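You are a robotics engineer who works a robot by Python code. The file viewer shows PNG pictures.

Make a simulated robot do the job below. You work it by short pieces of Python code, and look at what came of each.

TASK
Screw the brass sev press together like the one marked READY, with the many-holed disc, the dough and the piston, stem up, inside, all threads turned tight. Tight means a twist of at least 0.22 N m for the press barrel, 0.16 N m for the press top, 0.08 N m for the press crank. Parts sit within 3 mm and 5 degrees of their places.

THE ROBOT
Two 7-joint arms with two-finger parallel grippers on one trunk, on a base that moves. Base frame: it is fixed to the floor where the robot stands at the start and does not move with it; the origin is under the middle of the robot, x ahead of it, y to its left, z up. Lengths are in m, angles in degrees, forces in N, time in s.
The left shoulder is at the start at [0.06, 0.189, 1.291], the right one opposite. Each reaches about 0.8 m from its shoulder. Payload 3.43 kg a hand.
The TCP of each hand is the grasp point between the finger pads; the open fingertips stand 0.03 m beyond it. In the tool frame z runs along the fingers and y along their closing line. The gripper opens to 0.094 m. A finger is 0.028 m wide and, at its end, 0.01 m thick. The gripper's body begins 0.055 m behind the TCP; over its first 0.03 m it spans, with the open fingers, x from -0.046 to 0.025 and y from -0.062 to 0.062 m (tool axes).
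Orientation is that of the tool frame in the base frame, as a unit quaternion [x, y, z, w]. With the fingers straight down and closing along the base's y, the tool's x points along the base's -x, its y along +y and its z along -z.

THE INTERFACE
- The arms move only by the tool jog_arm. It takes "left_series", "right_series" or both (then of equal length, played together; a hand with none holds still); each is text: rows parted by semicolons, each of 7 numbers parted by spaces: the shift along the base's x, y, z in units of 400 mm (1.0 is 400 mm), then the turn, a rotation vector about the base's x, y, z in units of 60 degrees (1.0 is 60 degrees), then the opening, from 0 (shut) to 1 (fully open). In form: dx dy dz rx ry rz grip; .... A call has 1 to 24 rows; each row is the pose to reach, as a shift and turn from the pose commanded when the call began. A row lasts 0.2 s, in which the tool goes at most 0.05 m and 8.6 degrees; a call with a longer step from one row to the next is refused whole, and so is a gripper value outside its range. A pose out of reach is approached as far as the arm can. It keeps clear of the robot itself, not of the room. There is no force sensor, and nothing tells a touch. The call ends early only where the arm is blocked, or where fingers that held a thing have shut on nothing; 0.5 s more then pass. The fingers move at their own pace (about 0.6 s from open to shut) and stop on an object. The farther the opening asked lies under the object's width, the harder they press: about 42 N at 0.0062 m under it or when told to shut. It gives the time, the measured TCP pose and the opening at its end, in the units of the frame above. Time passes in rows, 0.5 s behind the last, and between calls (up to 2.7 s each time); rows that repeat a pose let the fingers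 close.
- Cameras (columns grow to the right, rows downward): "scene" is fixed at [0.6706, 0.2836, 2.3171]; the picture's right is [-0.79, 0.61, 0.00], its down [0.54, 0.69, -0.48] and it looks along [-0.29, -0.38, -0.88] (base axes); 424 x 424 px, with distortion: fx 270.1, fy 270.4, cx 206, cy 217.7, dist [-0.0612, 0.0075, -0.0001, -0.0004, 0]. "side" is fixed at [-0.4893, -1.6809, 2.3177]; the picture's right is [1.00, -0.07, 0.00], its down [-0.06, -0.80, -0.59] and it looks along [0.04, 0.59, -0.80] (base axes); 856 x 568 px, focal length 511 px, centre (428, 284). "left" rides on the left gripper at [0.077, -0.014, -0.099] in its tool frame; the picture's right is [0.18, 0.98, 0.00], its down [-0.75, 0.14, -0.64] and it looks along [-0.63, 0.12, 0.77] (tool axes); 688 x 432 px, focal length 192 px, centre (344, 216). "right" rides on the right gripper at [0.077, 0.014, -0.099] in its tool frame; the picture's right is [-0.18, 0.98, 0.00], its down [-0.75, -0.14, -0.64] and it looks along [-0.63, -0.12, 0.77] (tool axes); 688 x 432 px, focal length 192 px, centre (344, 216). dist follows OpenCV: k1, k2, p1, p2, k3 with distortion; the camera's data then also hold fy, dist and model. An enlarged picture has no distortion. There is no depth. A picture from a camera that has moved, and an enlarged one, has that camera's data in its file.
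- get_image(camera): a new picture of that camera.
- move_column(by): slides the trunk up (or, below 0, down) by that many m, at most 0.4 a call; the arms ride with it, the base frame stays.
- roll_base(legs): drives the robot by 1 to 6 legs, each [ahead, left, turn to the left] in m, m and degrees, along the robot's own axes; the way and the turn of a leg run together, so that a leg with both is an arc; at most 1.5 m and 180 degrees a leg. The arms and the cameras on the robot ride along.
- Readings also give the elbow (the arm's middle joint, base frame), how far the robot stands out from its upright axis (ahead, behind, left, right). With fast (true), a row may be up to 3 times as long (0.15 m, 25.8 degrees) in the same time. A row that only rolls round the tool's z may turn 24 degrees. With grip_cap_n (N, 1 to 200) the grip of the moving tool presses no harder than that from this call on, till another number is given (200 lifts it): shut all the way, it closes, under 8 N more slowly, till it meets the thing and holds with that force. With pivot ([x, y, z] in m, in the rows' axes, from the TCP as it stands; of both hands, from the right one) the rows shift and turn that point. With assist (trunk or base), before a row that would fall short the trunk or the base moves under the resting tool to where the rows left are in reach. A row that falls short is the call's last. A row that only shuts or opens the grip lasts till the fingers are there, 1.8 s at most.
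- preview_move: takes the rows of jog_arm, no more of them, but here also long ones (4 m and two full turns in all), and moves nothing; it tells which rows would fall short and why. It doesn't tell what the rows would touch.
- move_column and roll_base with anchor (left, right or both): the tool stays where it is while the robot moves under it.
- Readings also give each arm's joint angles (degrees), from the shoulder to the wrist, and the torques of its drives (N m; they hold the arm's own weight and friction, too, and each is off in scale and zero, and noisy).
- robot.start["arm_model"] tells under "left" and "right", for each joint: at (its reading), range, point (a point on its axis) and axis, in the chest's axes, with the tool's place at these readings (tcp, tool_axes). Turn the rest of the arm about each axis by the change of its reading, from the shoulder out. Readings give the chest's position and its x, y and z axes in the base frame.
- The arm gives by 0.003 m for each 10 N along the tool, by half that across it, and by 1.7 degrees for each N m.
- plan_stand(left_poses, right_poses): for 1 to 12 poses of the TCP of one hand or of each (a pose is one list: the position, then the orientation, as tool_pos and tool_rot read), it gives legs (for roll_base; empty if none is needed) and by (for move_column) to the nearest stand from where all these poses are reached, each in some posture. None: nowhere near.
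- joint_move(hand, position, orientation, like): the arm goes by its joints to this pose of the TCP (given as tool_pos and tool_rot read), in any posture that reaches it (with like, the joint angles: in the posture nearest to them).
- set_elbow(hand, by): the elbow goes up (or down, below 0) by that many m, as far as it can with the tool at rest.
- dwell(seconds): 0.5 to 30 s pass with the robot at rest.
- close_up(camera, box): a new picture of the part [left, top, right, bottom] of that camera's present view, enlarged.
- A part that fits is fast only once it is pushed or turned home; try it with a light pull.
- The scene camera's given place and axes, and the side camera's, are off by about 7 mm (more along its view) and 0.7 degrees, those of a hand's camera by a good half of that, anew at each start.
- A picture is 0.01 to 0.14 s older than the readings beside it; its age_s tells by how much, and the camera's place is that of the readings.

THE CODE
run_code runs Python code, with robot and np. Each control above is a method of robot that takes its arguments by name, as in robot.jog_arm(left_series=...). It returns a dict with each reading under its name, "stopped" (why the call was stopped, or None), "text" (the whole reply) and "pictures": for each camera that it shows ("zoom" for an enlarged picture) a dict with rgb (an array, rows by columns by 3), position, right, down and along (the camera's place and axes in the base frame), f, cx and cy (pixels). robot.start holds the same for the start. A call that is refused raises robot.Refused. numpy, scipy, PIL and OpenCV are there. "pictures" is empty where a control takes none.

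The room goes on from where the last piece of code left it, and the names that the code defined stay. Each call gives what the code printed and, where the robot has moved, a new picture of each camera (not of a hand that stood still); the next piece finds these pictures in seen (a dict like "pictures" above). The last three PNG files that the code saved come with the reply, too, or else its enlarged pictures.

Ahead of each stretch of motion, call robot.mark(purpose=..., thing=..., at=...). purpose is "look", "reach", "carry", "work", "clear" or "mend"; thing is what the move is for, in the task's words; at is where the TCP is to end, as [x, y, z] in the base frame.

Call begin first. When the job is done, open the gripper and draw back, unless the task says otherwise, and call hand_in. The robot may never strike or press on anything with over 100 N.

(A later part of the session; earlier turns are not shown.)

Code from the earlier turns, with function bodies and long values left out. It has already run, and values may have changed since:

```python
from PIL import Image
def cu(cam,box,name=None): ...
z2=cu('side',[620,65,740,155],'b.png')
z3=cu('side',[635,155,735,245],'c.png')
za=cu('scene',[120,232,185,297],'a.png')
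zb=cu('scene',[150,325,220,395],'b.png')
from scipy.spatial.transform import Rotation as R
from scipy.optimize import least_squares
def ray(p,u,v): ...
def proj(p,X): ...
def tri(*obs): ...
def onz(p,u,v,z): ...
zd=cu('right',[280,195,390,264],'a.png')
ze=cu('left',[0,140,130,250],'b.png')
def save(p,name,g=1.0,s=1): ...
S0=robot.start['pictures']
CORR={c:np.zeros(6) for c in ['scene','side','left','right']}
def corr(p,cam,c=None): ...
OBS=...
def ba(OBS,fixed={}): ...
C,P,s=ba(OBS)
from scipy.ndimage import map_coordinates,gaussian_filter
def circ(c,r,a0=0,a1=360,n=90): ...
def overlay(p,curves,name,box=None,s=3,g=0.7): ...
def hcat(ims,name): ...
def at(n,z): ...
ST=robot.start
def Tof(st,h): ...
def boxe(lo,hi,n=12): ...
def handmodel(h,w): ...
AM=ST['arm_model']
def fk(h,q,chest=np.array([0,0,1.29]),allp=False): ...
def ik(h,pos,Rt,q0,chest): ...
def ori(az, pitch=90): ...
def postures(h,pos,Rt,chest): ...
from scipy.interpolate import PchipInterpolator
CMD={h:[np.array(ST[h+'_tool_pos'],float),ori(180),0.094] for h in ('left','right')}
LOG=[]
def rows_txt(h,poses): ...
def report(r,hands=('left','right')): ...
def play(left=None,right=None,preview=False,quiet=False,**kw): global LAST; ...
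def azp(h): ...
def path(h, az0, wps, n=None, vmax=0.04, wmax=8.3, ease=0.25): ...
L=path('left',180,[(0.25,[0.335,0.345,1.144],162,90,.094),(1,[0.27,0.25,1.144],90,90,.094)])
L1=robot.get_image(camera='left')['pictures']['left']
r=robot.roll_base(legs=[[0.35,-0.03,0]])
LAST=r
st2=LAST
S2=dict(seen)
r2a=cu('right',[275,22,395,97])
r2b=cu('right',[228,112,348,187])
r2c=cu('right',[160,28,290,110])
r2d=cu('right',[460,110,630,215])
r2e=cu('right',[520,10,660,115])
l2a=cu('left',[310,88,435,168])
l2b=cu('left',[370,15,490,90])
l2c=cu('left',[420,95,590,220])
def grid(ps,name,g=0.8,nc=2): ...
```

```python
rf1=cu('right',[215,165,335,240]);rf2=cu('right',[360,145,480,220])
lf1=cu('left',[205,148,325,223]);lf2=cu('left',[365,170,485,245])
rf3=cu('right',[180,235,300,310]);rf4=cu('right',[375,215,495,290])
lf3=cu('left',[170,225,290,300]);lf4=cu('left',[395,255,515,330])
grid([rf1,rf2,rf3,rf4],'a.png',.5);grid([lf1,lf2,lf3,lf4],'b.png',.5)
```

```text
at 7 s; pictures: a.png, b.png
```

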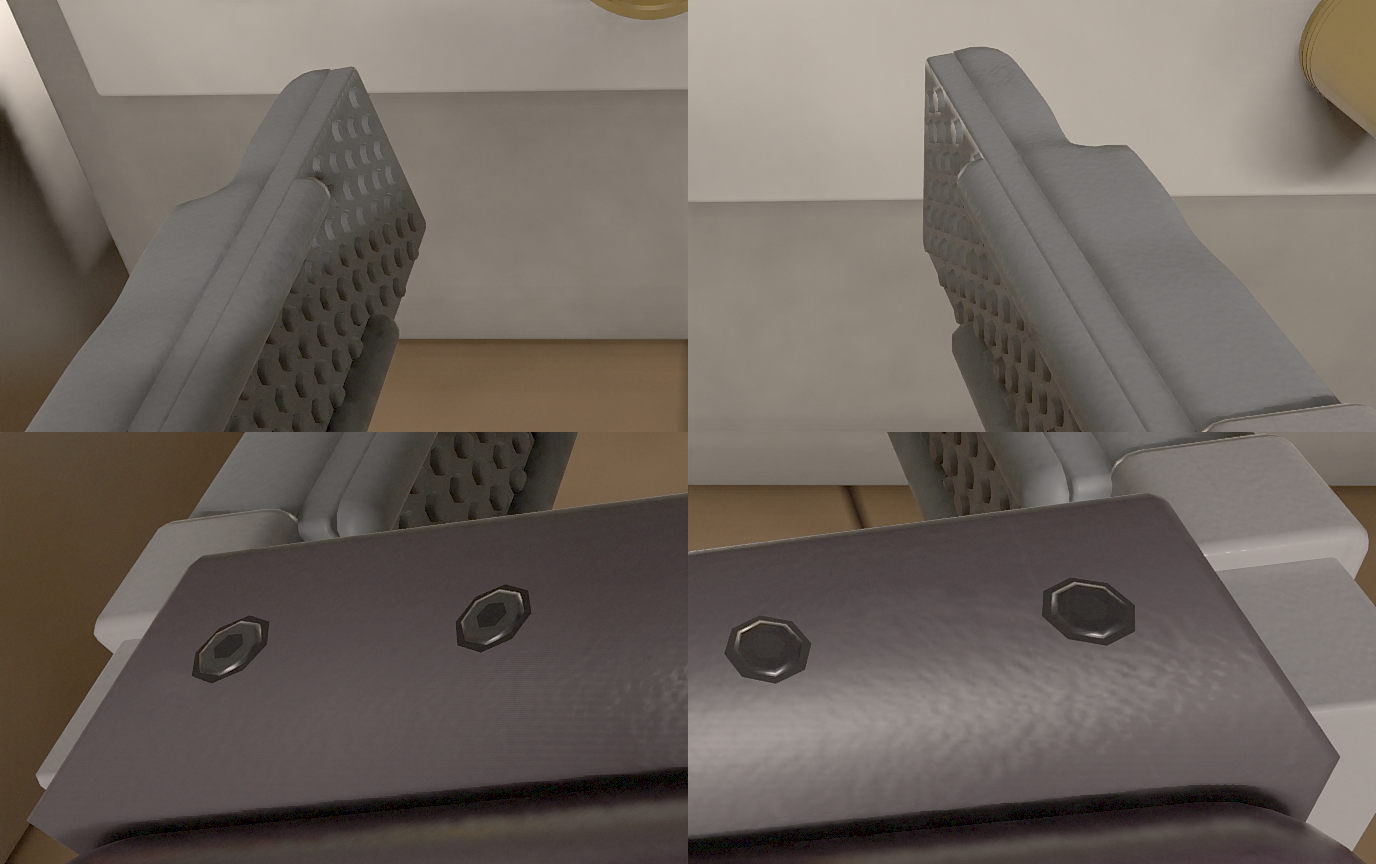

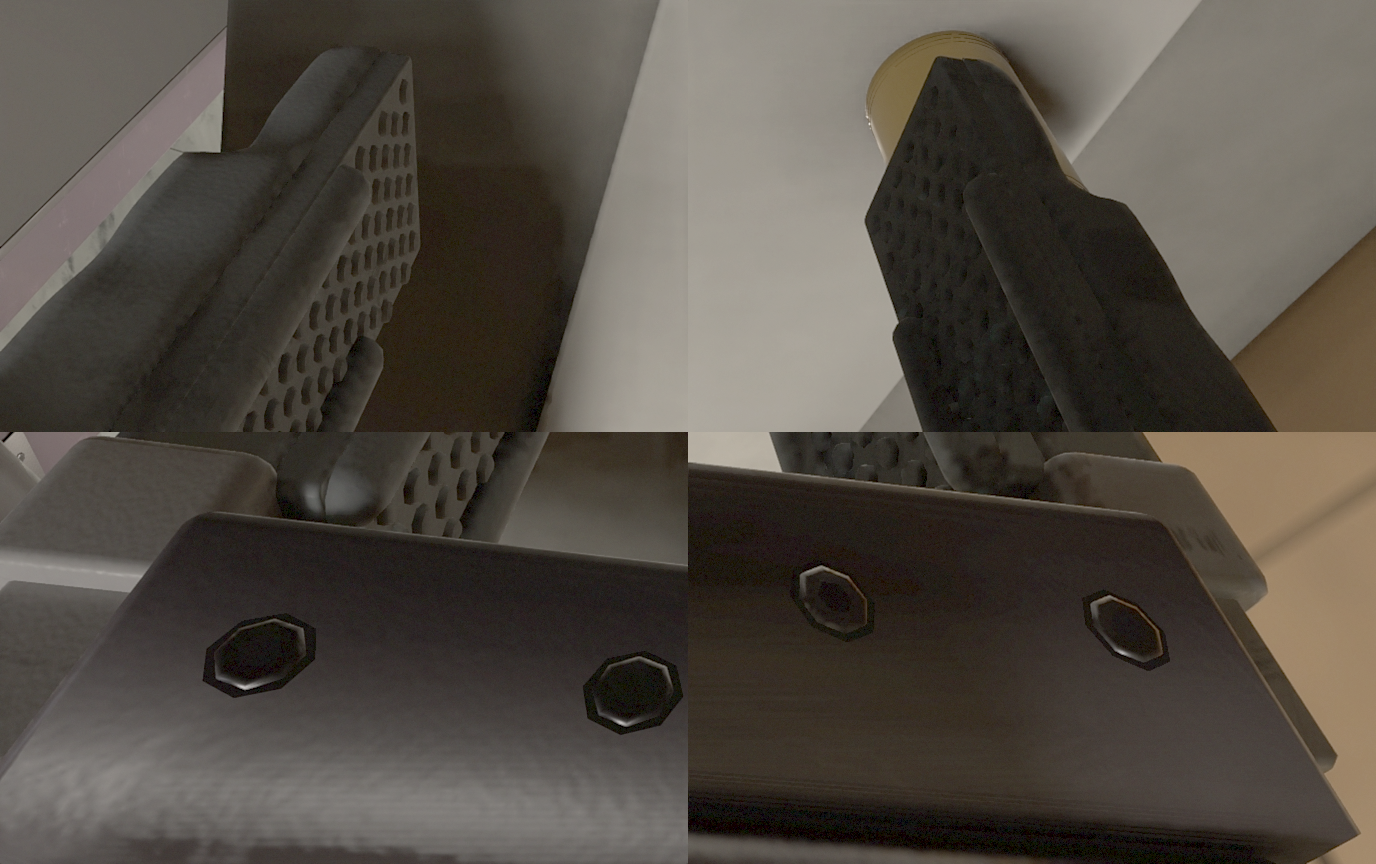

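```python
def nom(h):
    s=1 if h=='right' else -1;a=np.radians(10.7);t=np.radians(40)
    al=np.array([-np.sin(t)*np.cos(a),-s*np.sin(t)*np.sin(a),np.cos(t)]);ri=np.array([-s*np.sin(a),np.cos(a),0])
    return np.array([.0768,s*.0145,-.0988]),np.stack([ri,np.cross(al,ri),al],1)
PAR={};PRI={}
def par(n,v,s=None):
    PAR[n]=np.atleast_1d(np.array(v,float));PRI[n]=(PAR[n].copy(),np.broadcast_to(0.02 if s is None else s,PAR[n].shape).astype(float))
d2r=np.radians
for c in ('scene','side'): par('m_'+c,np.zeros(6),[.004,.004,.007]+[d2r(.45)]*3);PAR['m_'+c]=CORR[c].copy()
for c in ('left','right'): par('m_'+c,np.zeros(6),[.0025,.0025,.004]+[d2r(.3)]*3);PAR['m_'+c]=CORR[c].copy()
VIEWS={'scene':('scene',),'side':('side',)}
def orth(M): U,_,Vt=np.linalg.svd(M);return U@Vt
def addview(name,h,st,pic,Rc=None):
    p1,R1=Tof(st,h);cp,cR=nom(h)
    R2=orth(np.stack([pic['right'],pic['down'],pic['along']],1))@cR.T
    Rm=orth(R1+R2+(0 if Rc is None else Rc));p2=pic['position']-Rm@cp
    VIEWS[name]=(h,(p1+p2)/2,Rm);par('v_'+name,np.zeros(6),[.0006]*3+[d2r(.12)]*3)
    return (p1+p2)/2,Rm
def toolpose(v,Q=None):
    Q=Q or PAR;h,p,Rm=VIEWS[v];e=Q['v_'+v];return p+e[:3],R.from_rotvec(e[3:]).as_matrix()@Rm
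def cam(v,pic,Q=None):
    Q=Q or PAR
    if v in('scene','side'): return corr(pic,v,Q['m_'+v])
    if v in('left','right'): h,p,Rm=v,np.zeros(3),np.eye(3)
    else: h=VIEWS[v][0];p,Rm=toolpose(v,Q)
    cp,cR=nom(h);c=Q['m_'+h];q=dict(pic);q['position']=p+Rm@(cp+cR@c[:3])
    M=Rm@cR@R.from_rotvec(c[3:]).as_matrix();q['right'],q['down'],q['along']=M.T
    return q
addview('R0','right',ST,S0['right']);addview('L0','left',ST,S0['left']);addview('R2','right',st2,S2['right']);addview('L2','left',st2,S2['left'])
PT=[]   # (view,pic,fn(Q),uv,sigma)
vm={'left':'L0','right':'R0','scene':'scene','side':'side'}
for n in ('matcorner','matcorner2','tablecorner','rodend','readyhandle1','readyhandle2','handleL','leg'):
    par(n,P[n],.05)
    for c,p,u,v in OBS[n]: PT.append((vm[c],p,(lambda Q,n=n:Q[n]),(u+.3,v+.3),1.0 if c=='scene' else 1.8))
PT+=[('R2',r2e,lambda Q:Q['rodend'],(190,194),2),('L2',l2c,lambda Q:Q['readyhandle2'],(555,126),3)]
par('fa',.0135,.001);par('fw',.047,.0005);par('fz',.03,.0005);par('scr',[.022,.02,.036,-.05],.02)
for h,(a,b,c,d),uv in (('right',(rf1,rf2,rf3,rf4),[(356,67),(426,225),(238,57),(235,247),(231,217),(494,186),(80,217),(401,179)]),('left',(lf1,lf2,lf3,lf4),[(411,57),(420,247),(248,56),(177,220),(259,223),(634,260),(145,170),(438,198)])):
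    for pic,sx,sy,w in ((a,1,-1,uv[0]),(a,-1,-1,uv[1]),(b,1,1,uv[2]),(b,-1,1,uv[3])):
        PT.append((h,pic,(lambda Q,sx=sx,sy=sy:np.r_[sx*Q['fa'],sy*Q['fw'],Q['fz']]),w,1.5))
    for pic,k,sy,w in ((c,2,-1,uv[4]),(c,1,-1,uv[5]),(d,1,1,uv[6]),(d,2,1,uv[7])):
        PT.append((h,pic,(lambda Q,k=k,sy=sy:np.array([Q['scr'][0],sy*Q['scr'][k],Q['scr'][3]])),w,1.0))
for n,k in (('disc','holes'),('star','star'),('slots','slots'),('ring','ringtop'),('top','topboss'),('barrel','barreltop'),('dough','dough_top'),('piston','pistonstem')): par(n,P[k][:2])
par('ready',[.819,.2335]);par('z0',.8545)
DIM=dict(disc_r=.0275,disc_h=.014,disc_b=.011,ring_r=.0345,ring_h=.018,lip_r=.022,lip_h=.003,top_r=.0345,top_h=.016,boss_r=.012,boss_h=.030,bar_r=.028,bar_ri=.0248,bar_h=.1,do_r=.022,do_h=.069,pi_r=.0245,pi_h=.006,st_r=.0075,st_h=.026,rtop_h=.112,rboss_h=.126)
for k,v in DIM.items(): par(k,v,.005)
def cfn(n,r,hh): return lambda Q:(np.r_[Q[n],Q['z0']+(Q[hh] if hh else 0)],Q[r][0])
def edges(c,ctr,r,arc,N=5,n=72,mask=None,pol=0):
    a=np.radians(np.arange(0,360,360/n));nr=np.stack([np.cos(a),np.sin(a),0*a],1);X=ctr+r*nr
    tc=c['position']-X;tc[:,2]=0;f=(tc*nr).sum(1)/np.linalg.norm(tc,axis=1)
    k={'far':f<-.15,'near':f>.15,'all':f<9}[arc] if isinstance(arc,str) else ((np.degrees(a)-arc[0])%360<=(arc[1]-arc[0]))
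    uv=proj(c,X);tn=proj(c,X+1e-5*np.stack([-nr[:,1],nr[:,0],0*a],1))-uv;tn/=np.linalg.norm(tn,axis=1)[:,None]
    nn=np.stack([tn[:,1],-tn[:,0]],1);dr=((proj(c,X+1e-4*nr)-uv)*nn).sum(1)/1e-4;nn*=np.sign(dr)[:,None];dr=np.abs(dr)
    im=gaussian_filter(np.sqrt(c['rgb'].astype(float)),(.7,.7,0));H,W=im.shape[:2];s=np.arange(-N,N+.01,.25);out=[]
    for i in np.where(k)[0]:
        if not(N+1<uv[i,0]<W-N-1 and N+1<uv[i,1]<H-N-1) or (mask and not mask(*uv[i])): continue
        q=uv[i]+s[:,None]*nn[i]-.5
        pr=np.stack([map_coordinates(im[:,:,j],[q[:,1],q[:,0]],order=1) for j in range(3)],1)
        gg=np.gradient(gaussian_filter(pr,(1.5,0)),axis=0);g=np.linalg.norm(gg,axis=1) if not pol else pol*gg.sum(1);j=g.argmax()
        if 1<j<len(s)-2 and g[j]>.03: out.append(np.r_[uv[i]+s[j]*nn[i],dr[i]])
    return np.array(out).reshape(-1,3)
def cres(c,ctr,r,E):
    d=c['along']+np.outer((E[:,0]-c['cx'])/c['f'],c['right'])+np.outer((E[:,1]-c['cy'])/c['f'],c['down'])
    X=c['position']+d*((ctr[2]-c['position'][2])/d[:,2])[:,None]
    return (np.linalg.norm(X[:,:2]-ctr[:2],axis=1)-r)*E[:,2]
CI=[]
def addc(v,pic,n,r,hh,arc,**kw): CI.append(dict(v=v,pic=pic,f=cfn(n,r,hh),arc=arc,name=(v,n,r,hh),kw=kw))
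for n,vs in (('disc',[('scene',za),('side',z3),('R0',zd),('L0',ze),('R2',r2a)]),('star',[('scene',za),('side',z3),('R0',zd),('L0',ze),('R2',r2a)]),('slots',[('scene',za),('side',z3),('R0',zd),('R2',r2c)])):
    for v,p in vs: addc(v,p,n,'disc_r','disc_h','far');addc(v,p,n,'disc_r','disc_b','near')
for v,p in [('scene',za),('side',z3),('L0',ze),('R2',r2b)]:
    addc(v,p,'ring','ring_r','ring_h','far');addc(v,p,'ring','ring_r',None,'near');addc(v,p,'ring','lip_r',None,'far')
for v,p in [('scene',za),('side',z3),('R2',r2b)]:
    addc(v,p,'top','top_r','top_h','far');addc(v,p,'top','top_r',None,'near');addc(v,p,'top','boss_r','boss_h','all')
for v,p in [('scene',za),('side',z3),('R2',r2c)]: addc(v,p,'dough','do_r','do_h','all');addc(v,p,'dough','do_r','lip_h','near')
for v,p in [('scene',zb),('side',z2),('R2',r2d)]:
    addc(v,p,'barrel','bar_r','bar_h','far');addc(v,p,'barrel','bar_r',None,'near');addc(v,p,'barrel','bar_ri','bar_h','near')
for v,p in [('scene',zb),('side',z2),('R2',r2e),('L2',l2b)]:
    addc(v,p,'piston','pi_r','pi_h','far');addc(v,p,'piston','pi_r',None,'near');addc(v,p,'piston','st_r','st_h','all')
for v,p in [('side',z2),('R2',r2d),('L2',l2c)]:
    addc(v,p,'ready','top_r','rtop_h','far');addc(v,p,'ready','ring_r',None,'near');addc(v,p,'ready','boss_r','rboss_h','all')
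def solve(free=None,N=None,only=None):
    for c in CI:
        if N and (only is None or c['v'] in only or 'E' not in c): c['E']=edges(cam(c['v'],c['pic']),*c['f'](PAR),c['arc'],N,**c['kw'])
    names=free or list(PAR);ix=np.cumsum([0]+[len(PAR[n]) for n in names])
    def res(x):
        Q=dict(PAR);Q.update({n:x[a:b] for n,a,b in zip(names,ix,ix[1:])});cc={}
        def gc(v,p):
            k=(v,id(p))
            if k not in cc: cc[k]=cam(v,p,Q)
            return cc[k]
        r=[(Q[n]-PRI[n][0])/PRI[n][1] for n in names]
        r+=[(proj(gc(v,p),f(Q))[0]-uv)/s for v,p,f,uv,s in PT]
        for c in CI:
            if len(c['E']):
                e=cres(gc(c['v'],c['pic']),*c['f'](Q),c['E']);k=max(1,(N or 3)/4)
                r.append(np.sign(e)*k*np.sqrt(np.log1p((e/k)**2))/2.0)
        return np.concatenate(r)
    s=least_squares(res,np.concatenate([PAR[n] for n in names]),x_scale=1e-3,max_nfev=10)
    PAR.update({n:s.x[a:b] for n,a,b in zip(names,ix,ix[1:])})
    sd_=np.sqrt(np.diag(np.linalg.inv(s.jac.T@s.jac)));return {n:sd_[a:b] for n,a,b in zip(names,ix,ix[1:])}
import time;t0=time.time()
n0=len(PT)
for k,n,hh,ex in (('holes','disc','disc_h',[('R2',r2a,507,231)]),('star','star','disc_h',[('R2',r2a,240,217)]),('slots','slots','disc_h',[('R2',r2c,565,170)]),('topboss','top','boss_h',[('R2',r2b,121,210)]),('ringtop','ring','ring_h',[('R2',r2b,568,233)]),('barreltop','barrel','bar_h',[('R2',r2d,209,246)]),('dough_top','dough','do_h',[('R2',r2c,111,245)]),('pistonstem','piston','st_h',[('R2',r2e,545,348),('L2',l2b,359,206)])):
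    for v,p,u,w in [(vm[c],p,u,w) for c,p,u,w in OBS[k]]+ex: PT.append((v,p,(lambda Q,n=n,hh=hh:np.r_[Q[n],Q['z0']+Q[hh]]),(u,w),2.5))
for c in CI: c['E']=np.zeros((0,3))
solve();del PT[n0:]
for N in (6,3): SD=solve(N=N)
print(time.time()-t0)
def show(names=None):
    for n in names or PAR:
        v=PAR[n]*1000;s=SD.get(n,v*0)*1000
        if len(v)==6: v[3:]=np.degrees(PAR[n][3:]);s[3:]=np.degrees(s[3:]/1000)
        print(n,v.round(2),'+-',s.round(2))
show()
print([(c['name'],len(c['E']),round(float(np.median(np.abs(cres(cam(c['v'],c['pic']),*c['f'](PAR),c['E'])))),1)) for c in CI if len(c['E']) and np.median(np.abs(cres(cam(c['v'],c['pic']),*c['f'](PAR),c['E'])))>.7])
```

```text
14.511117458343506
m_scene [-0.35 -3.19  0.51 -0.16 -0.46 -0.65] +- [2.61 2.89 2.19 0.11 0.1  0.08]
m_side [ 0.94  1.05  6.13  0.06 -0.   -0.01] +- [2.6  2.21 3.76 0.05 0.07 0.08]
m_left [ 1.91  0.06  5.51  0.04 -0.21  0.39] +- [0.17 0.39 1.04 0.09 0.07 0.05]
m_right [ 1.21  3.22 -2.09 -0.23  0.64 -0.1 ] +- [0.2  0.4  1.1  0.09 0.07 0.05]
v_R0 [-0.08  0.17 -0.04  0.01  0.03 -0.02] +- [0.51 0.51 0.52 0.08 0.09 0.08]
v_L0 [-0.11  0.04  0.14 -0.05  0.02  0.02] +- [0.54 0.56 0.55 0.07 0.09 0.08]
v_R2 [-0.   -0.11 -0.29  0.02 -0.09  0.03] +- [0.49 0.47 0.43 0.06 0.08 0.08]
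v_L2 [ 0.2  -0.09  0.19 -0.   -0.05 -0.05] +- [0.53 0.53 0.47 0.09 0.09 0.1 ]
matcorner [ 490.5  -426.78  855.73] +- [1.08 1.12 1.66]
matcorner2 [628.63 379.46 856.36] +- [1.54 1.42 2.18]
tablecorner [495.61 434.29 846.61] +- [1.62 2.05 2.42]
rodend [646.21 147.06 891.04] +- [0.73 0.85 1.34]
readyhandle1 [ 827.58  192.59 1062.84] +- [0.97 0.92 1.7 ]
readyhandle2 [ 808.46  280.33 1063.18] +- [0.93 0.78 1.35]
handleL [617.21 242.14 866.95] +- [0.84 0.92 1.4 ]
leg [502.77 394.46   2.49] +- [ 4.06  4.42 15.66]
fa [13.54] +- [0.12]
fw [47.12] +- [0.33]
fz [30.05] +- [0.49]
scr [ 23.76  21.45  39.14 -62.35] +- [0.46 0.23 0.42 0.83]
disc [ 601.78 -137.51] +- [0.63 0.49]
star [ 585.68 -210.91] +- [0.65 0.54]
slots [ 572.33 -289.85] +- [0.7 0.6]
ring [ 736.67 -229.11] +- [0.71 0.57]
top [ 695.77 -379.5 ] +- [0.77 0.69]
barrel [794.12  97.55] +- [0.69 0.6 ]
dough [ 567.67 -399.57] +- [0.75 0.7 ]
piston [729.12 322.77] +- [0.69 0.72]
ready [818.64 236.62] +- [0.71 0.68]
z0 [859.97] +- [1.17]
disc_r [27.44] +- [0.06]
disc_h [12.77] +- [0.26]
disc_b [9.62] +- [0.28]
ring_r [33.94] +- [0.11]
ring_h [17.8] +- [0.3]
lip_r [21.95] +- [0.14]
lip_h [2.42] +- [0.58]
top_r [33.97] +- [0.13]
top_h [14.84] +- [0.41]
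boss_r [12.03] +- [0.05]
boss_h [27.87] +- [0.27]
bar_r [27.03] +- [0.21]
bar_ri [23.77] +- [0.25]
bar_h [97.72] +- [0.45]
do_r [22.47] +- [0.06]
do_h [65.63] +- [0.35]
pi_r [24.14] +- [0.11]
pi_h [7.28] +- [0.38]
st_r [7.31] +- [0.06]
st_h [27.1] +- [0.26]
rtop_h [112.46] +- [0.3]
rboss_h [125.4] +- [0.27]
[(('scene', 'star', 'disc_r', 'disc_b'), 31, 0.7), (('R2', 'slots', 'disc_r', 'disc_b'), 28, 1.3), (('side', 'dough', 'do_r', 'lip_h'), 33, 2.4), (('R2', 'dough', 'do_r', 'lip_h'), 31, 1.3), (('scene', 'barrel', 'bar_r', 'bar_h'), 35, 1.0), (('side', 'barrel', 'bar_ri', 'bar_h'), 32, 1.2), (('R2', 'barrel', 'bar_r', None), 30, 0.7), (('R2', 'barrel', 'bar_ri', 'bar_h'), 31, 1.0), (('R2', 'piston', 'pi_r', None), 31, 1.5), (('L2', 'piston', 'pi_r', 'pi_h'), 36, 0.7), (('L2', 'piston', 'pi_r', None), 27, 0.7)]
at 7 s; pictures: none, as the robot has not moved
```

```python
g=lambda n:float(PAR[n][0])
z0=g('z0');D=PAR['disc']
zg_=z0+g('disc_b')-0.002+0.03
robot.mark(purpose='reach',thing='many-holed disc',at=[D[0],D[1],zg_])
Rr=path('right',180,[(0.75,[D[0]+.003,D[1]-.002,zg_+.085],208,90,.069),(1,[D[0],D[1],zg_+.025],210,90,.068)],vmax=.035)
play(right=Rr,preview=True);r=play(right=Rr)
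def around(v,h,X,half=58):
    base=dict(f=191.6,cx=344.,cy=216.)
    u,w=proj(cam(v,base),X)[0];hh=half*432/688
    u=np.clip(u,half,688-half);w=np.clip(w,hh,432-hh)
    return cu(h,[int(round(u-half)),int(round(w-hh)),int(round(u+half)),int(round(w+hh))])
def newview(name,h):
    rr=robot.get_image(camera=h);pic=rr['pictures'][h]
    p,Rm=addview(name,h,LAST,pic,CMD[h][1]);print(name,'pose-cmd mm',((p-CMD[h][0])*1000).round(2));return pic
f3=newview('R3','right')
r3a=around('R3','right',np.r_[D,z0+.012]);r3b=around('R3','right',np.r_[PAR['star'],z0+.012],70)
def ov(v,pic,specs,s=1.5,g_=.7):
    return overlay(cam(v,pic),[circ(*cfn(*sp)(PAR),n=60) if isinstance(sp,tuple) else sp for sp in specs],None,box=[0,0,pic['rgb'].shape[1],pic['rgb'].shape[0]],s=s,g=g_)
hcat([ov('R3',r3a,[('disc','disc_r','disc_h')]),ov('R3',r3b,[('star','disc_r','disc_h')])],'a.png')
hcat([ov('R2',r2d,[('barrel','bar_r','bar_h'),('barrel','bar_ri','bar_h'),('barrel','bar_r',None)],s=3)[250:1000,:900],ov('R2',r2c,[('dough','do_r','do_h'),('dough','do_r',None)],s=2.5)[250:1000,:900]],'b.png')
```

```text
11 rows; right hand would fall short: row 7, 8, 9, 10, 11 (row 7: the arm would meet the robot's body; short by 0.029 m and 2.0 degrees; another posture of the arm reaches the last pose; with assist the robot looks for a place from which the rows are in reach)
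t 9.7 stopped: None
  right pos [ 0.61   -0.1472  1.0252] err mm [  8.2  -9.7 102.6] rot err [ 0.2  0.3 -5.2] w 0.0688 
     q [-19.5, 18.2, 36.2, 129.8, -2.4, -4.0, -3.0] tau [0.25, -8.85, -5.7, -0.36, -0.05, -0.01, 0.09]
R3 pose-cmd mm [  8.19  -8.01 103.16]
at 10 s; pictures: scene, right, side, b.png
```

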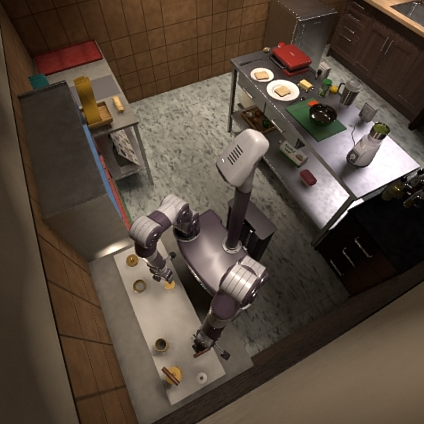

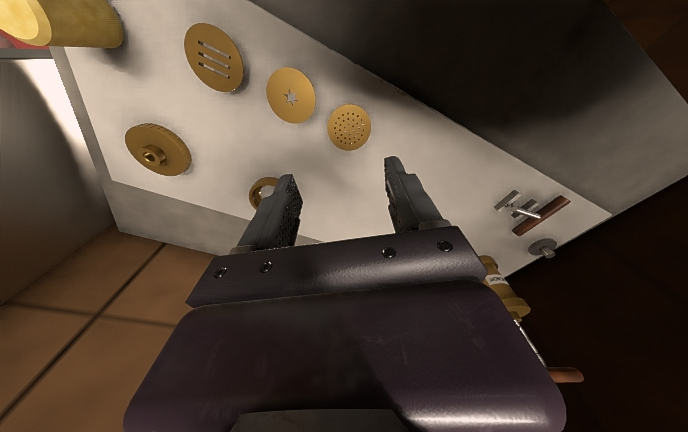

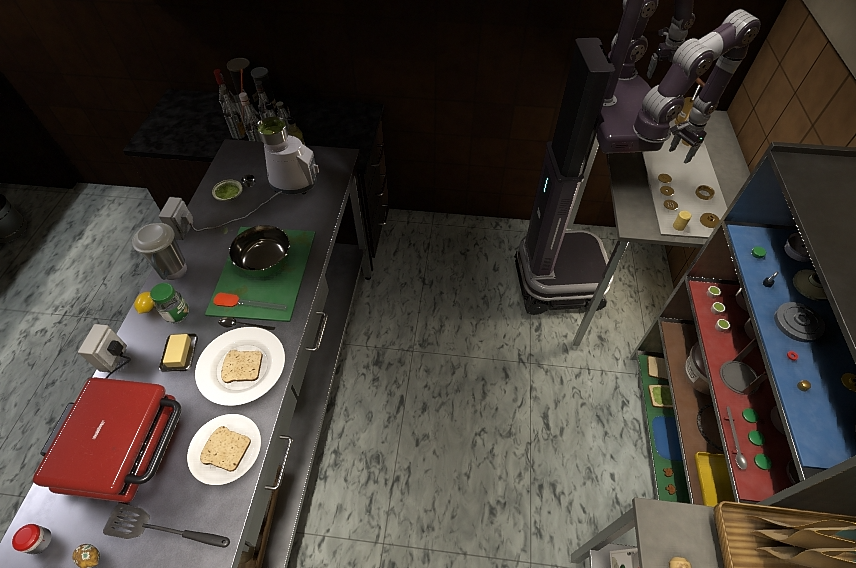

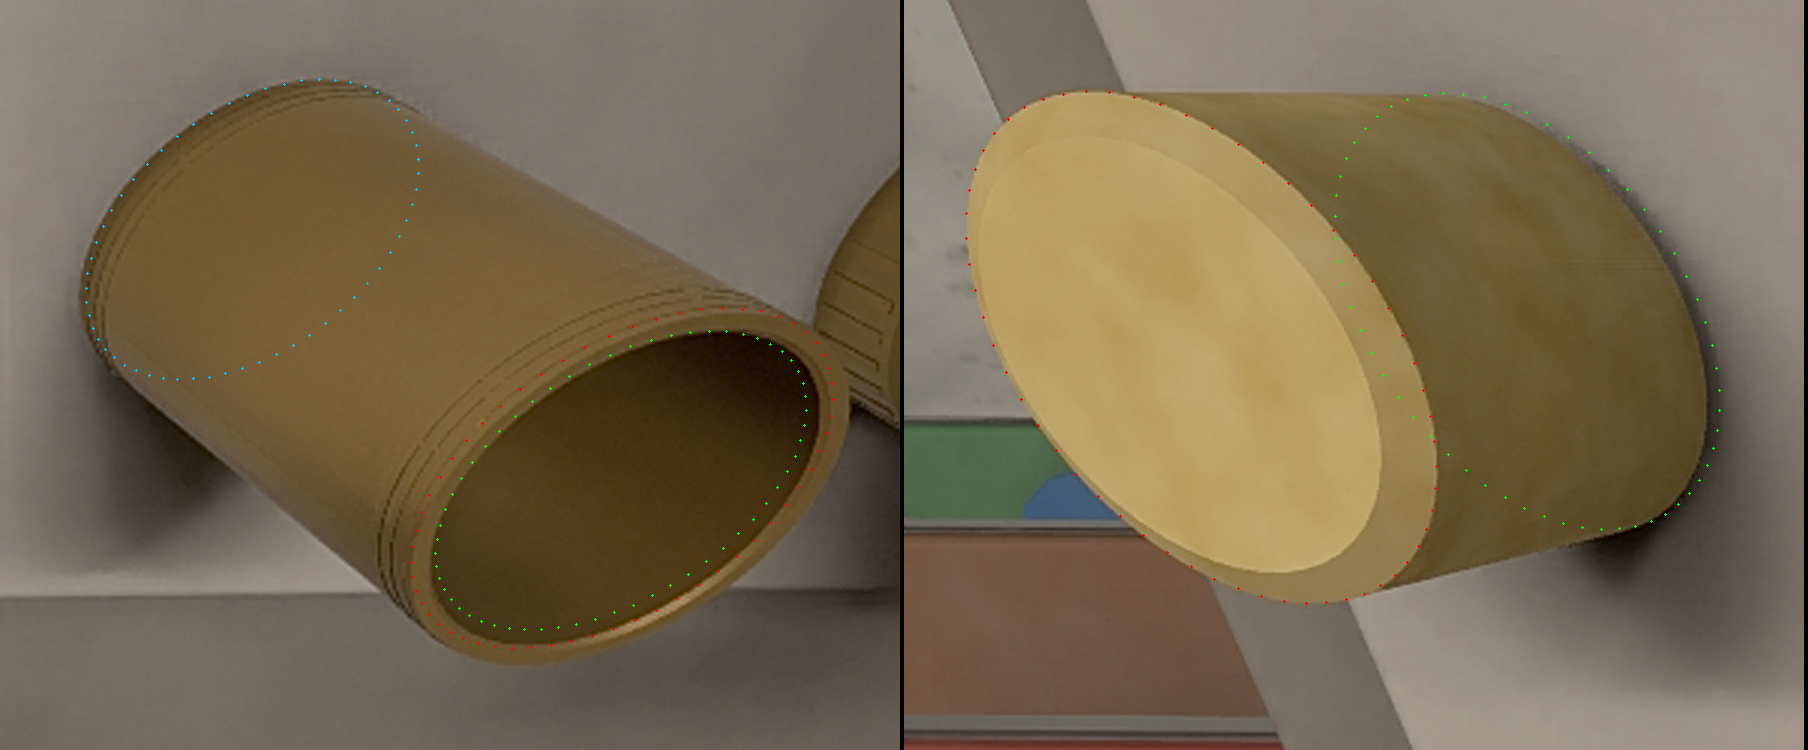

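```python
print(r['text'])
for p,Rm,w in Rr[4:8]: print(p,np.degrees(np.arctan2(Rm[1,0],Rm[0,0]))%360)
_play=play
def play(left=None,right=None,preview=False,force=False,**kw):
    pv=_play(left,right,preview=True)
    if preview: return pv
    if 'every row is in reach' not in pv['text'] and not force: raise RuntimeError('not in reach')
    r=_play(left,right,**kw)
    if 'short' in r['text']: print(r['text'].split('time:')[0], r['text'][-300:])
    return r
p3,R3_=addview('R3','right',LAST,f3)
print(p3,np.degrees(np.arctan2(R3_[1,0],R3_[0,0]))%360,R3_[:,2])
CMD['right']=[p3.copy(),ori(np.degrees(np.arctan2(R3_[1,0],R3_[0,0]))),.069]
for azt in (260,285):
    Rr=path('right',205,[(0.45,[.612,-.143,1.0],205+(azt-205)*.6,90,.069),(1,[D[0],D[1],zg_+.025],azt,90,.069)],vmax=.035)
    play(right=Rr,preview=True)
r3c=around('R3','right',np.r_[PAR['top'],z0+.012]);r3d=around('R3','right',np.r_[PAR['slots'],z0+.012],64)
for p,n in ((r3a,'disc'),(r3b,'star'),(r3d,'slots')): addc('R3',p,n,'disc_r','disc_h','far');addc('R3',p,n,'disc_r','disc_b','near')
addc('R3',r3c,'top','top_r','top_h','far');addc('R3',r3c,'top','top_r',None,'near');addc('R3',r3c,'top','boss_r','boss_h','all')
par('bar_r',.028,.003);par('bar_ri',.025,.003);par('bar_h',.1,.003);par('lip_h',.004,.003)
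PAR['barrel']=PAR['barrel']+[.0005,-.0005]
for N in (5,3): SD=solve(N=N)
show()
```

```text
time: 9.7
left_tool_pos: [0.6194, 0.2204, 1.1443]
left_tool_rot: [0.705, 0.709, 0.001, 0.001]
left_width: 0.0939
left_joint angles: [16.3, -4.4, 25.0, 135.4, 0.2, 23.7, -106.3]
left_joint torques: [-0.18, -5.14, -5.37, -2.7, 0.02, 0.03, 0.03]
left_elbow: [0.4802, 0.1809, 1.5823]
right_tool_pos: [0.61, -0.1472, 1.0252]
right_tool_rot: [-0.215, 0.977, 0.002, -0.002]
right_width: 0.0688
right_joint angles: [-19.5, 18.2, 36.2, 129.8, -2.4, -4.0, -3.0]
right_joint torques: [0.25, -8.85, -5.7, -0.36, -0.05, -0.01, 0.09]
right_elbow: [0.5947, -0.1533, 1.5044]
right hand out of reach, approached as far as the arm can: row 7 (row 7: the arm would meet the robot's body; short by 0.026 m and 2.0 degrees)
right joints allow a turn about the tool's z of: [0.0, -320.0]
trunk travel left (down, up): [-0.863, 0.127]
robot x, y, heading: [0.3457, -0.0295, -0.2]
stands out: [0.334, 0.247, 0.355, 0.272]
chest position: [0.3491, -0.0294, 1.287]
chest axes: [[1.0, 0.0001, -0.0007], [-0.0001, 1.0, -0.0004], [0.0007, 0.0004, 1.0]]
[ 0.6187 -0.1503  1.0582] 200.7740934468088
[ 0.6114 -0.1445  1.0286] 204.4077346671727
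[ 0.6065 -0.1407  0.9991] 207.01199444160022
[ 0.6038 -0.1389  0.9698] 208.61741487458838
[ 0.6102 -0.1466  1.0257] 204.87743319996213 [-0.0048  0.0025 -1.    ]
13 rows; every row is in reach
19 rows; every row is in reach
m_scene [ 0.68 -1.28 -0.32 -0.09 -0.5  -0.63] +- [2.56 2.86 2.13 0.11 0.1  0.07]
m_side [ 1.   -0.03  5.25  0.04 -0.01  0.01] +- [2.55 2.08 3.61 0.05 0.07 0.07]
m_left [ 1.91  0.08  5.47  0.05 -0.21  0.39] +- [0.16 0.39 0.98 0.08 0.07 0.04]
m_right [ 1.19  3.24 -2.14 -0.23  0.65 -0.11] +- [0.19 0.39 1.03 0.08 0.07 0.04]
v_R0 [ 0.03  0.16  0.01  0.01  0.01 -0.03] +- [0.5  0.5  0.51 0.07 0.08 0.07]
v_L0 [-0.02  0.05  0.2  -0.06  0.02  0.03] +- [0.54 0.55 0.55 0.07 0.09 0.07]
v_R2 [ 0.36 -0.08 -0.22  0.01 -0.07  0.01] +- [0.43 0.39 0.37 0.06 0.08 0.06]
v_L2 [ 0.22 -0.09  0.31 -0.   -0.07 -0.06] +- [0.52 0.53 0.44 0.09 0.09 0.1 ]
matcorner [ 490.6  -426.81  856.03] +- [1.02 1.04 1.59]
matcorner2 [628.82 379.58 856.49] +- [1.51 1.4  2.09]
tablecorner [495.71 434.26 846.79] +- [1.58 2.05 2.32]
rodend [646.5  147.24 891.  ] +- [0.69 0.8  1.24]
readyhandle1 [ 827.88  193.04 1062.76] +- [0.93 0.88 1.63]
readyhandle2 [ 808.7   280.54 1063.23] +- [0.89 0.74 1.25]
handleL [617.48 242.34 866.96] +- [0.8  0.88 1.3 ]
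leg [502.84 394.26   3.21] +- [ 4.02  4.4  15.56]
fa [13.54] +- [0.12]
fw [47.13] +- [0.31]
fz [30.05] +- [0.49]
scr [ 23.77  21.45  39.15 -62.39] +- [0.44 0.22 0.39 0.79]
disc [ 602.01 -137.45] +- [0.55 0.38]
star [ 585.88 -210.95] +- [0.57 0.42]
slots [ 572.48 -289.8 ] +- [0.61 0.48]
ring [ 736.85 -229.09] +- [0.61 0.46]
top [ 695.94 -379.48] +- [0.67 0.57]
barrel [795.17  97.62] +- [0.61 0.52]
dough [ 567.89 -399.47] +- [0.66 0.58]
piston [729.37 322.88] +- [0.64 0.68]
ready [818.88 236.56] +- [0.65 0.63]
z0 [860.14] +- [1.04]
disc_r [27.43] +- [0.05]
disc_h [12.79] +- [0.23]
disc_b [9.62] +- [0.25]
ring_r [33.96] +- [0.11]
ring_h [17.75] +- [0.29]
lip_r [21.92] +- [0.14]
lip_h [3.42] +- [0.46]
top_r [34.] +- [0.1]
top_h [14.79] +- [0.3]
boss_r [12.02] +- [0.04]
boss_h [27.88] +- [0.19]
bar_r [28.05] +- [0.17]
bar_ri [25.19] +- [0.21]
bar_h [99.2] +- [0.4]
do_r [22.5] +- [0.06]
do_h [65.71] +- [0.32]
pi_r [24.18] +- [0.1]
pi_h [6.95] +- [0.37]
st_r [7.25] +- [0.07]
st_h [26.91] +- [0.26]
rtop_h [112.32] +- [0.28]
rboss_h [125.29] +- [0.26]
v_R3 [-0.59 -0.08 -0.3  -0.01  0.    0.07] +- [0.4  0.41 0.39 0.08 0.09 0.07]
at 10 s; pictures: scene, side, 048_zoom.png, 049_zoom.png
```

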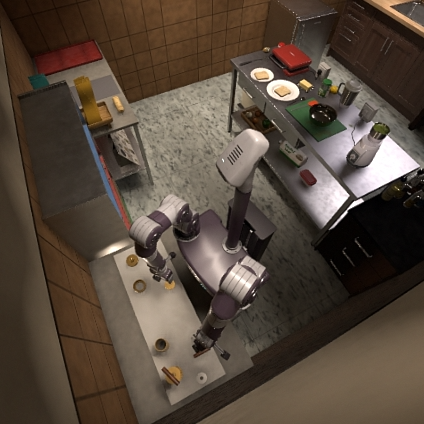

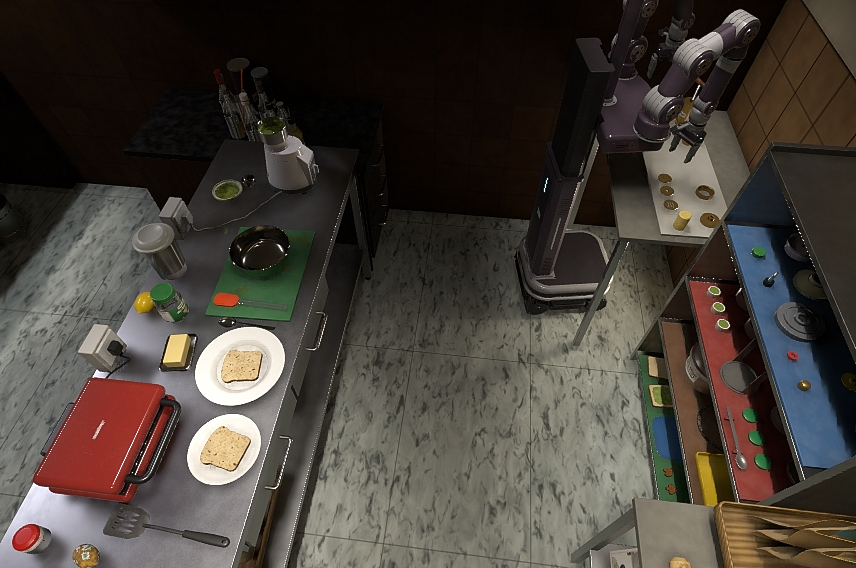

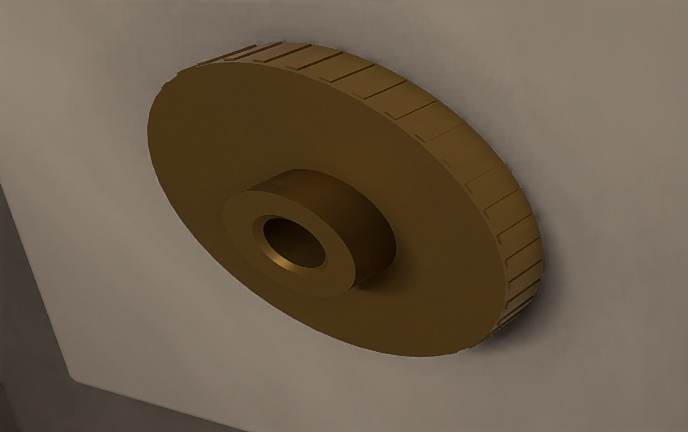

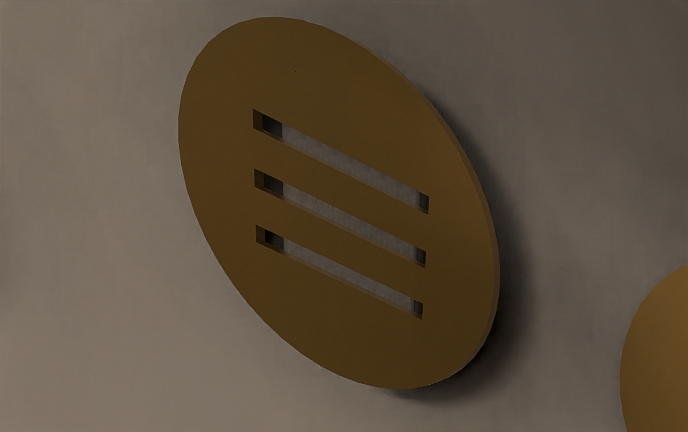

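```python
z0=g('z0');D=PAR['disc'];zg_=z0+g('disc_b')-0.002+0.03
robot.mark(purpose='reach',thing='many-holed disc',at=[D[0],D[1],zg_])
Rr=path('right',205,[(0.45,[.609,-.143,1.0],240,90,.069),(1,[D[0],D[1],zg_+.02],260,90,.069)],vmax=.035)
r=play(right=Rr)
f4=newview('R4','right')
r4a=around('R4','right',np.r_[D,z0+.012]);r4b=around('R4','right',np.r_[PAR['star'],z0+.012],110)
hcat([ov('R4',r4a,[('disc','disc_r','disc_h')],1.2),ov('R4',r4b,[('star','disc_r','disc_h')],1.2)],'a.png')
for p,n in ((r4a,'disc'),(r4b,'star')): addc('R4',p,n,'disc_r','disc_h','far');addc('R4',p,n,'disc_r','disc_b','near')
for N in (10,3): SD=solve(N=N,only=['R4'])
show(['m_right','v_R4','v_R3','v_R2','disc','ring','z0','disc_r','disc_h'])
print(toolpose('R4'))
```

```text
14 rows; every row is in reach
t 12.8 stopped: None
  right pos [ 0.5989 -0.134   0.9166] err mm [-3.1  3.4 -1.2] rot err [ 0.  -0.  -0.1] w 0.0688 
     q [-23.7, 39.4, 45.6, 113.7, 0.1, -18.7, -56.2] tau [0.33, -10.5, -4.78, 0.88, -0.05, -0.07, 0.08]
R4 pose-cmd mm [-1.92  2.61 -1.04]
m_right [ 1.21  3.32 -2.62 -0.22  0.65 -0.1 ] +- [0.18 0.38 0.85 0.07 0.06 0.04]
v_R4 [ 0.33 -0.19  0.24  0.01 -0.01 -0.01] +- [0.36 0.44 0.36 0.1  0.12 0.08]
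v_R3 [-0.65  0.07 -0.4  -0.01  0.01  0.06] +- [0.37 0.34 0.35 0.08 0.09 0.06]
v_R2 [ 0.3  -0.06 -0.28  0.01 -0.07  0.01] +- [0.4  0.37 0.35 0.06 0.07 0.06]
disc [ 601.66 -137.38] +- [0.41 0.32]
ring [ 736.54 -229.03] +- [0.47 0.4 ]
z0 [860.4] +- [0.89]
disc_r [27.45] +- [0.05]
disc_h [12.79] +- [0.23]
(array([ 0.6004, -0.135 ,  0.917 ]), array([[-0.1752, -0.9845, -0.0003],
       [-0.9845,  0.1752, -0.0003],
       [ 0.0004,  0.0002, -1.    ]]))
at 13 s; pictures: scene, right, side, a.png
```

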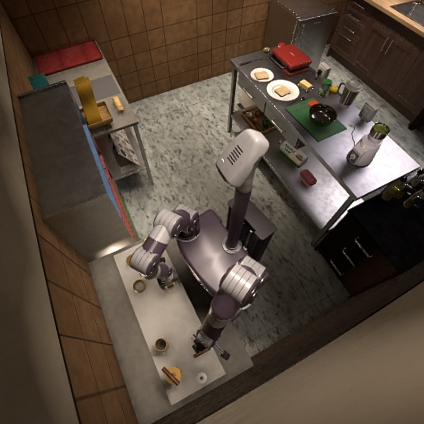

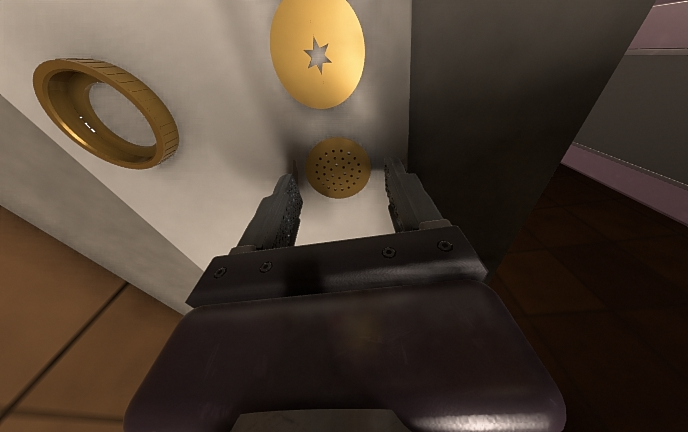

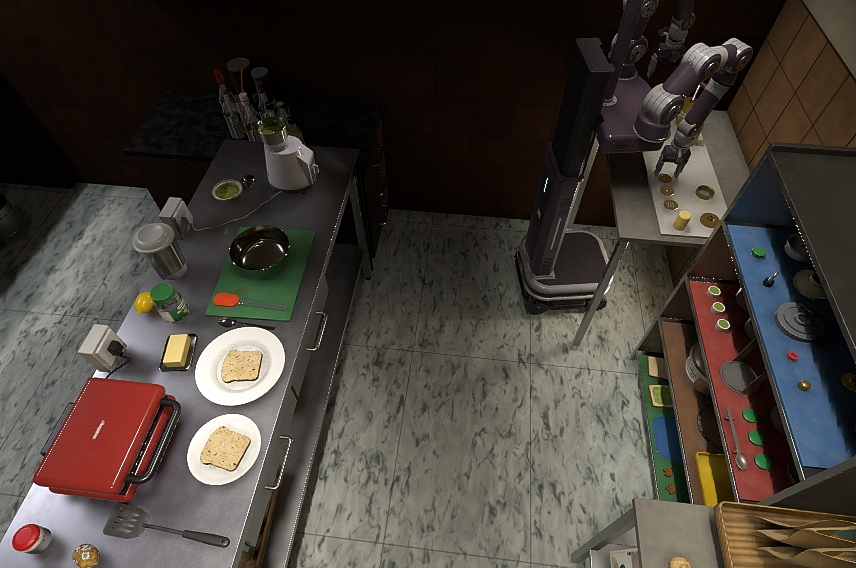

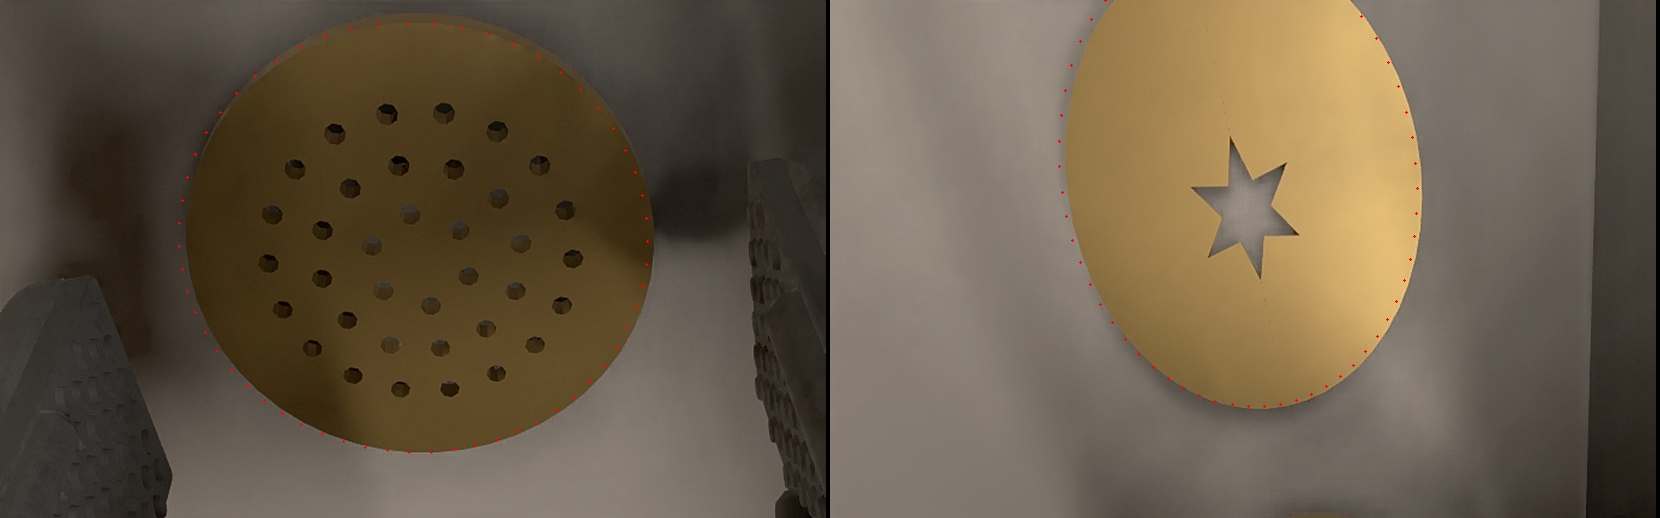

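```python
r4c=cu('right',[15,50,205,178])
for a in (('ring_r','ring_h','far'),('ring_r',None,'near'),('lip_r',None,'far')): addc('R4',r4c,'ring',*a)
for N in (4,): SD=solve(N=N,only=['R4'])
show(['ring','ring_r','ring_h','disc','z0'])
def sync(v):
    h=VIEWS[v][0];p,_=toolpose(v);print('sync',h,((p-CMD[h][0])*1000).round(2));CMD[h][0]=p.copy()
sync('R4')
z0=g('z0');D=PAR['disc'];RG=PAR['ring'];zg_=z0+g('disc_b')-0.002+0.03
Image.fromarray(ov('R4',r4c,[('ring','ring_r','ring_h'),circ(np.r_[RG,z0+.018],.030),circ(np.r_[RG,z0+.0165],.0285),circ(np.r_[RG,z0+.003],.0285),circ(np.r_[RG,z0+.003],.022)],2.2,.6)).save('a.png')
def grip(h,w): return [(CMD[h][0].copy(),CMD[h][1],w)]
Rr=path('right',260,[(1,[D[0],D[1],zg_],260,90,.064)],n=4)
play(right=Rr+[(Rr[-1][0],Rr[-1][1],.064),(Rr[-1][0],Rr[-1][1],0.0)],grip_cap_n=15)
f5=newview('R5','right')
r5a=around('R5','right',np.r_[D,z0+.012])
Image.fromarray(ov('R5',r5a,[('disc','disc_r','disc_h')],1.5,.5)).save('b.png')
def sidez(X,half=45,c='side'):
    u,w=proj(cam(c,S0[c]),X)[0];hh=half*(568/856 if c=='side' else 1)
    return cu(c,[int(u-half),int(w-hh),int(u+half),int(w+hh)])
save(sidez(np.r_[D,z0+.03]),'c.png',.6)
```

```text
ring [ 736.51 -229.  ] +- [0.47 0.4 ]
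ring_r [33.96] +- [0.08]
ring_h [17.88] +- [0.19]
disc [ 601.66 -137.39] +- [0.41 0.32]
z0 [860.37] +- [0.87]
sync right [-1.59  2.41 -0.77]
6 rows; every row is in reach
t 15.3 stopped: None
  right pos [ 0.6012 -0.1356  0.8991] err mm [-0.5  1.8  1. ] rot err [-0.2 -0.1  0. ] w 0.0541 
     q [-23.2, 43.0, 46.4, 110.5, 0.8, -19.8, -57.6] tau [0.15, -9.93, -4.69, 0.06, -0.08, -0.22, 0.05]
R5 pose-cmd mm [-0.71  0.67  1.56]
at 15 s; pictures: scene, right, side, a.png, b.png, c.png
```

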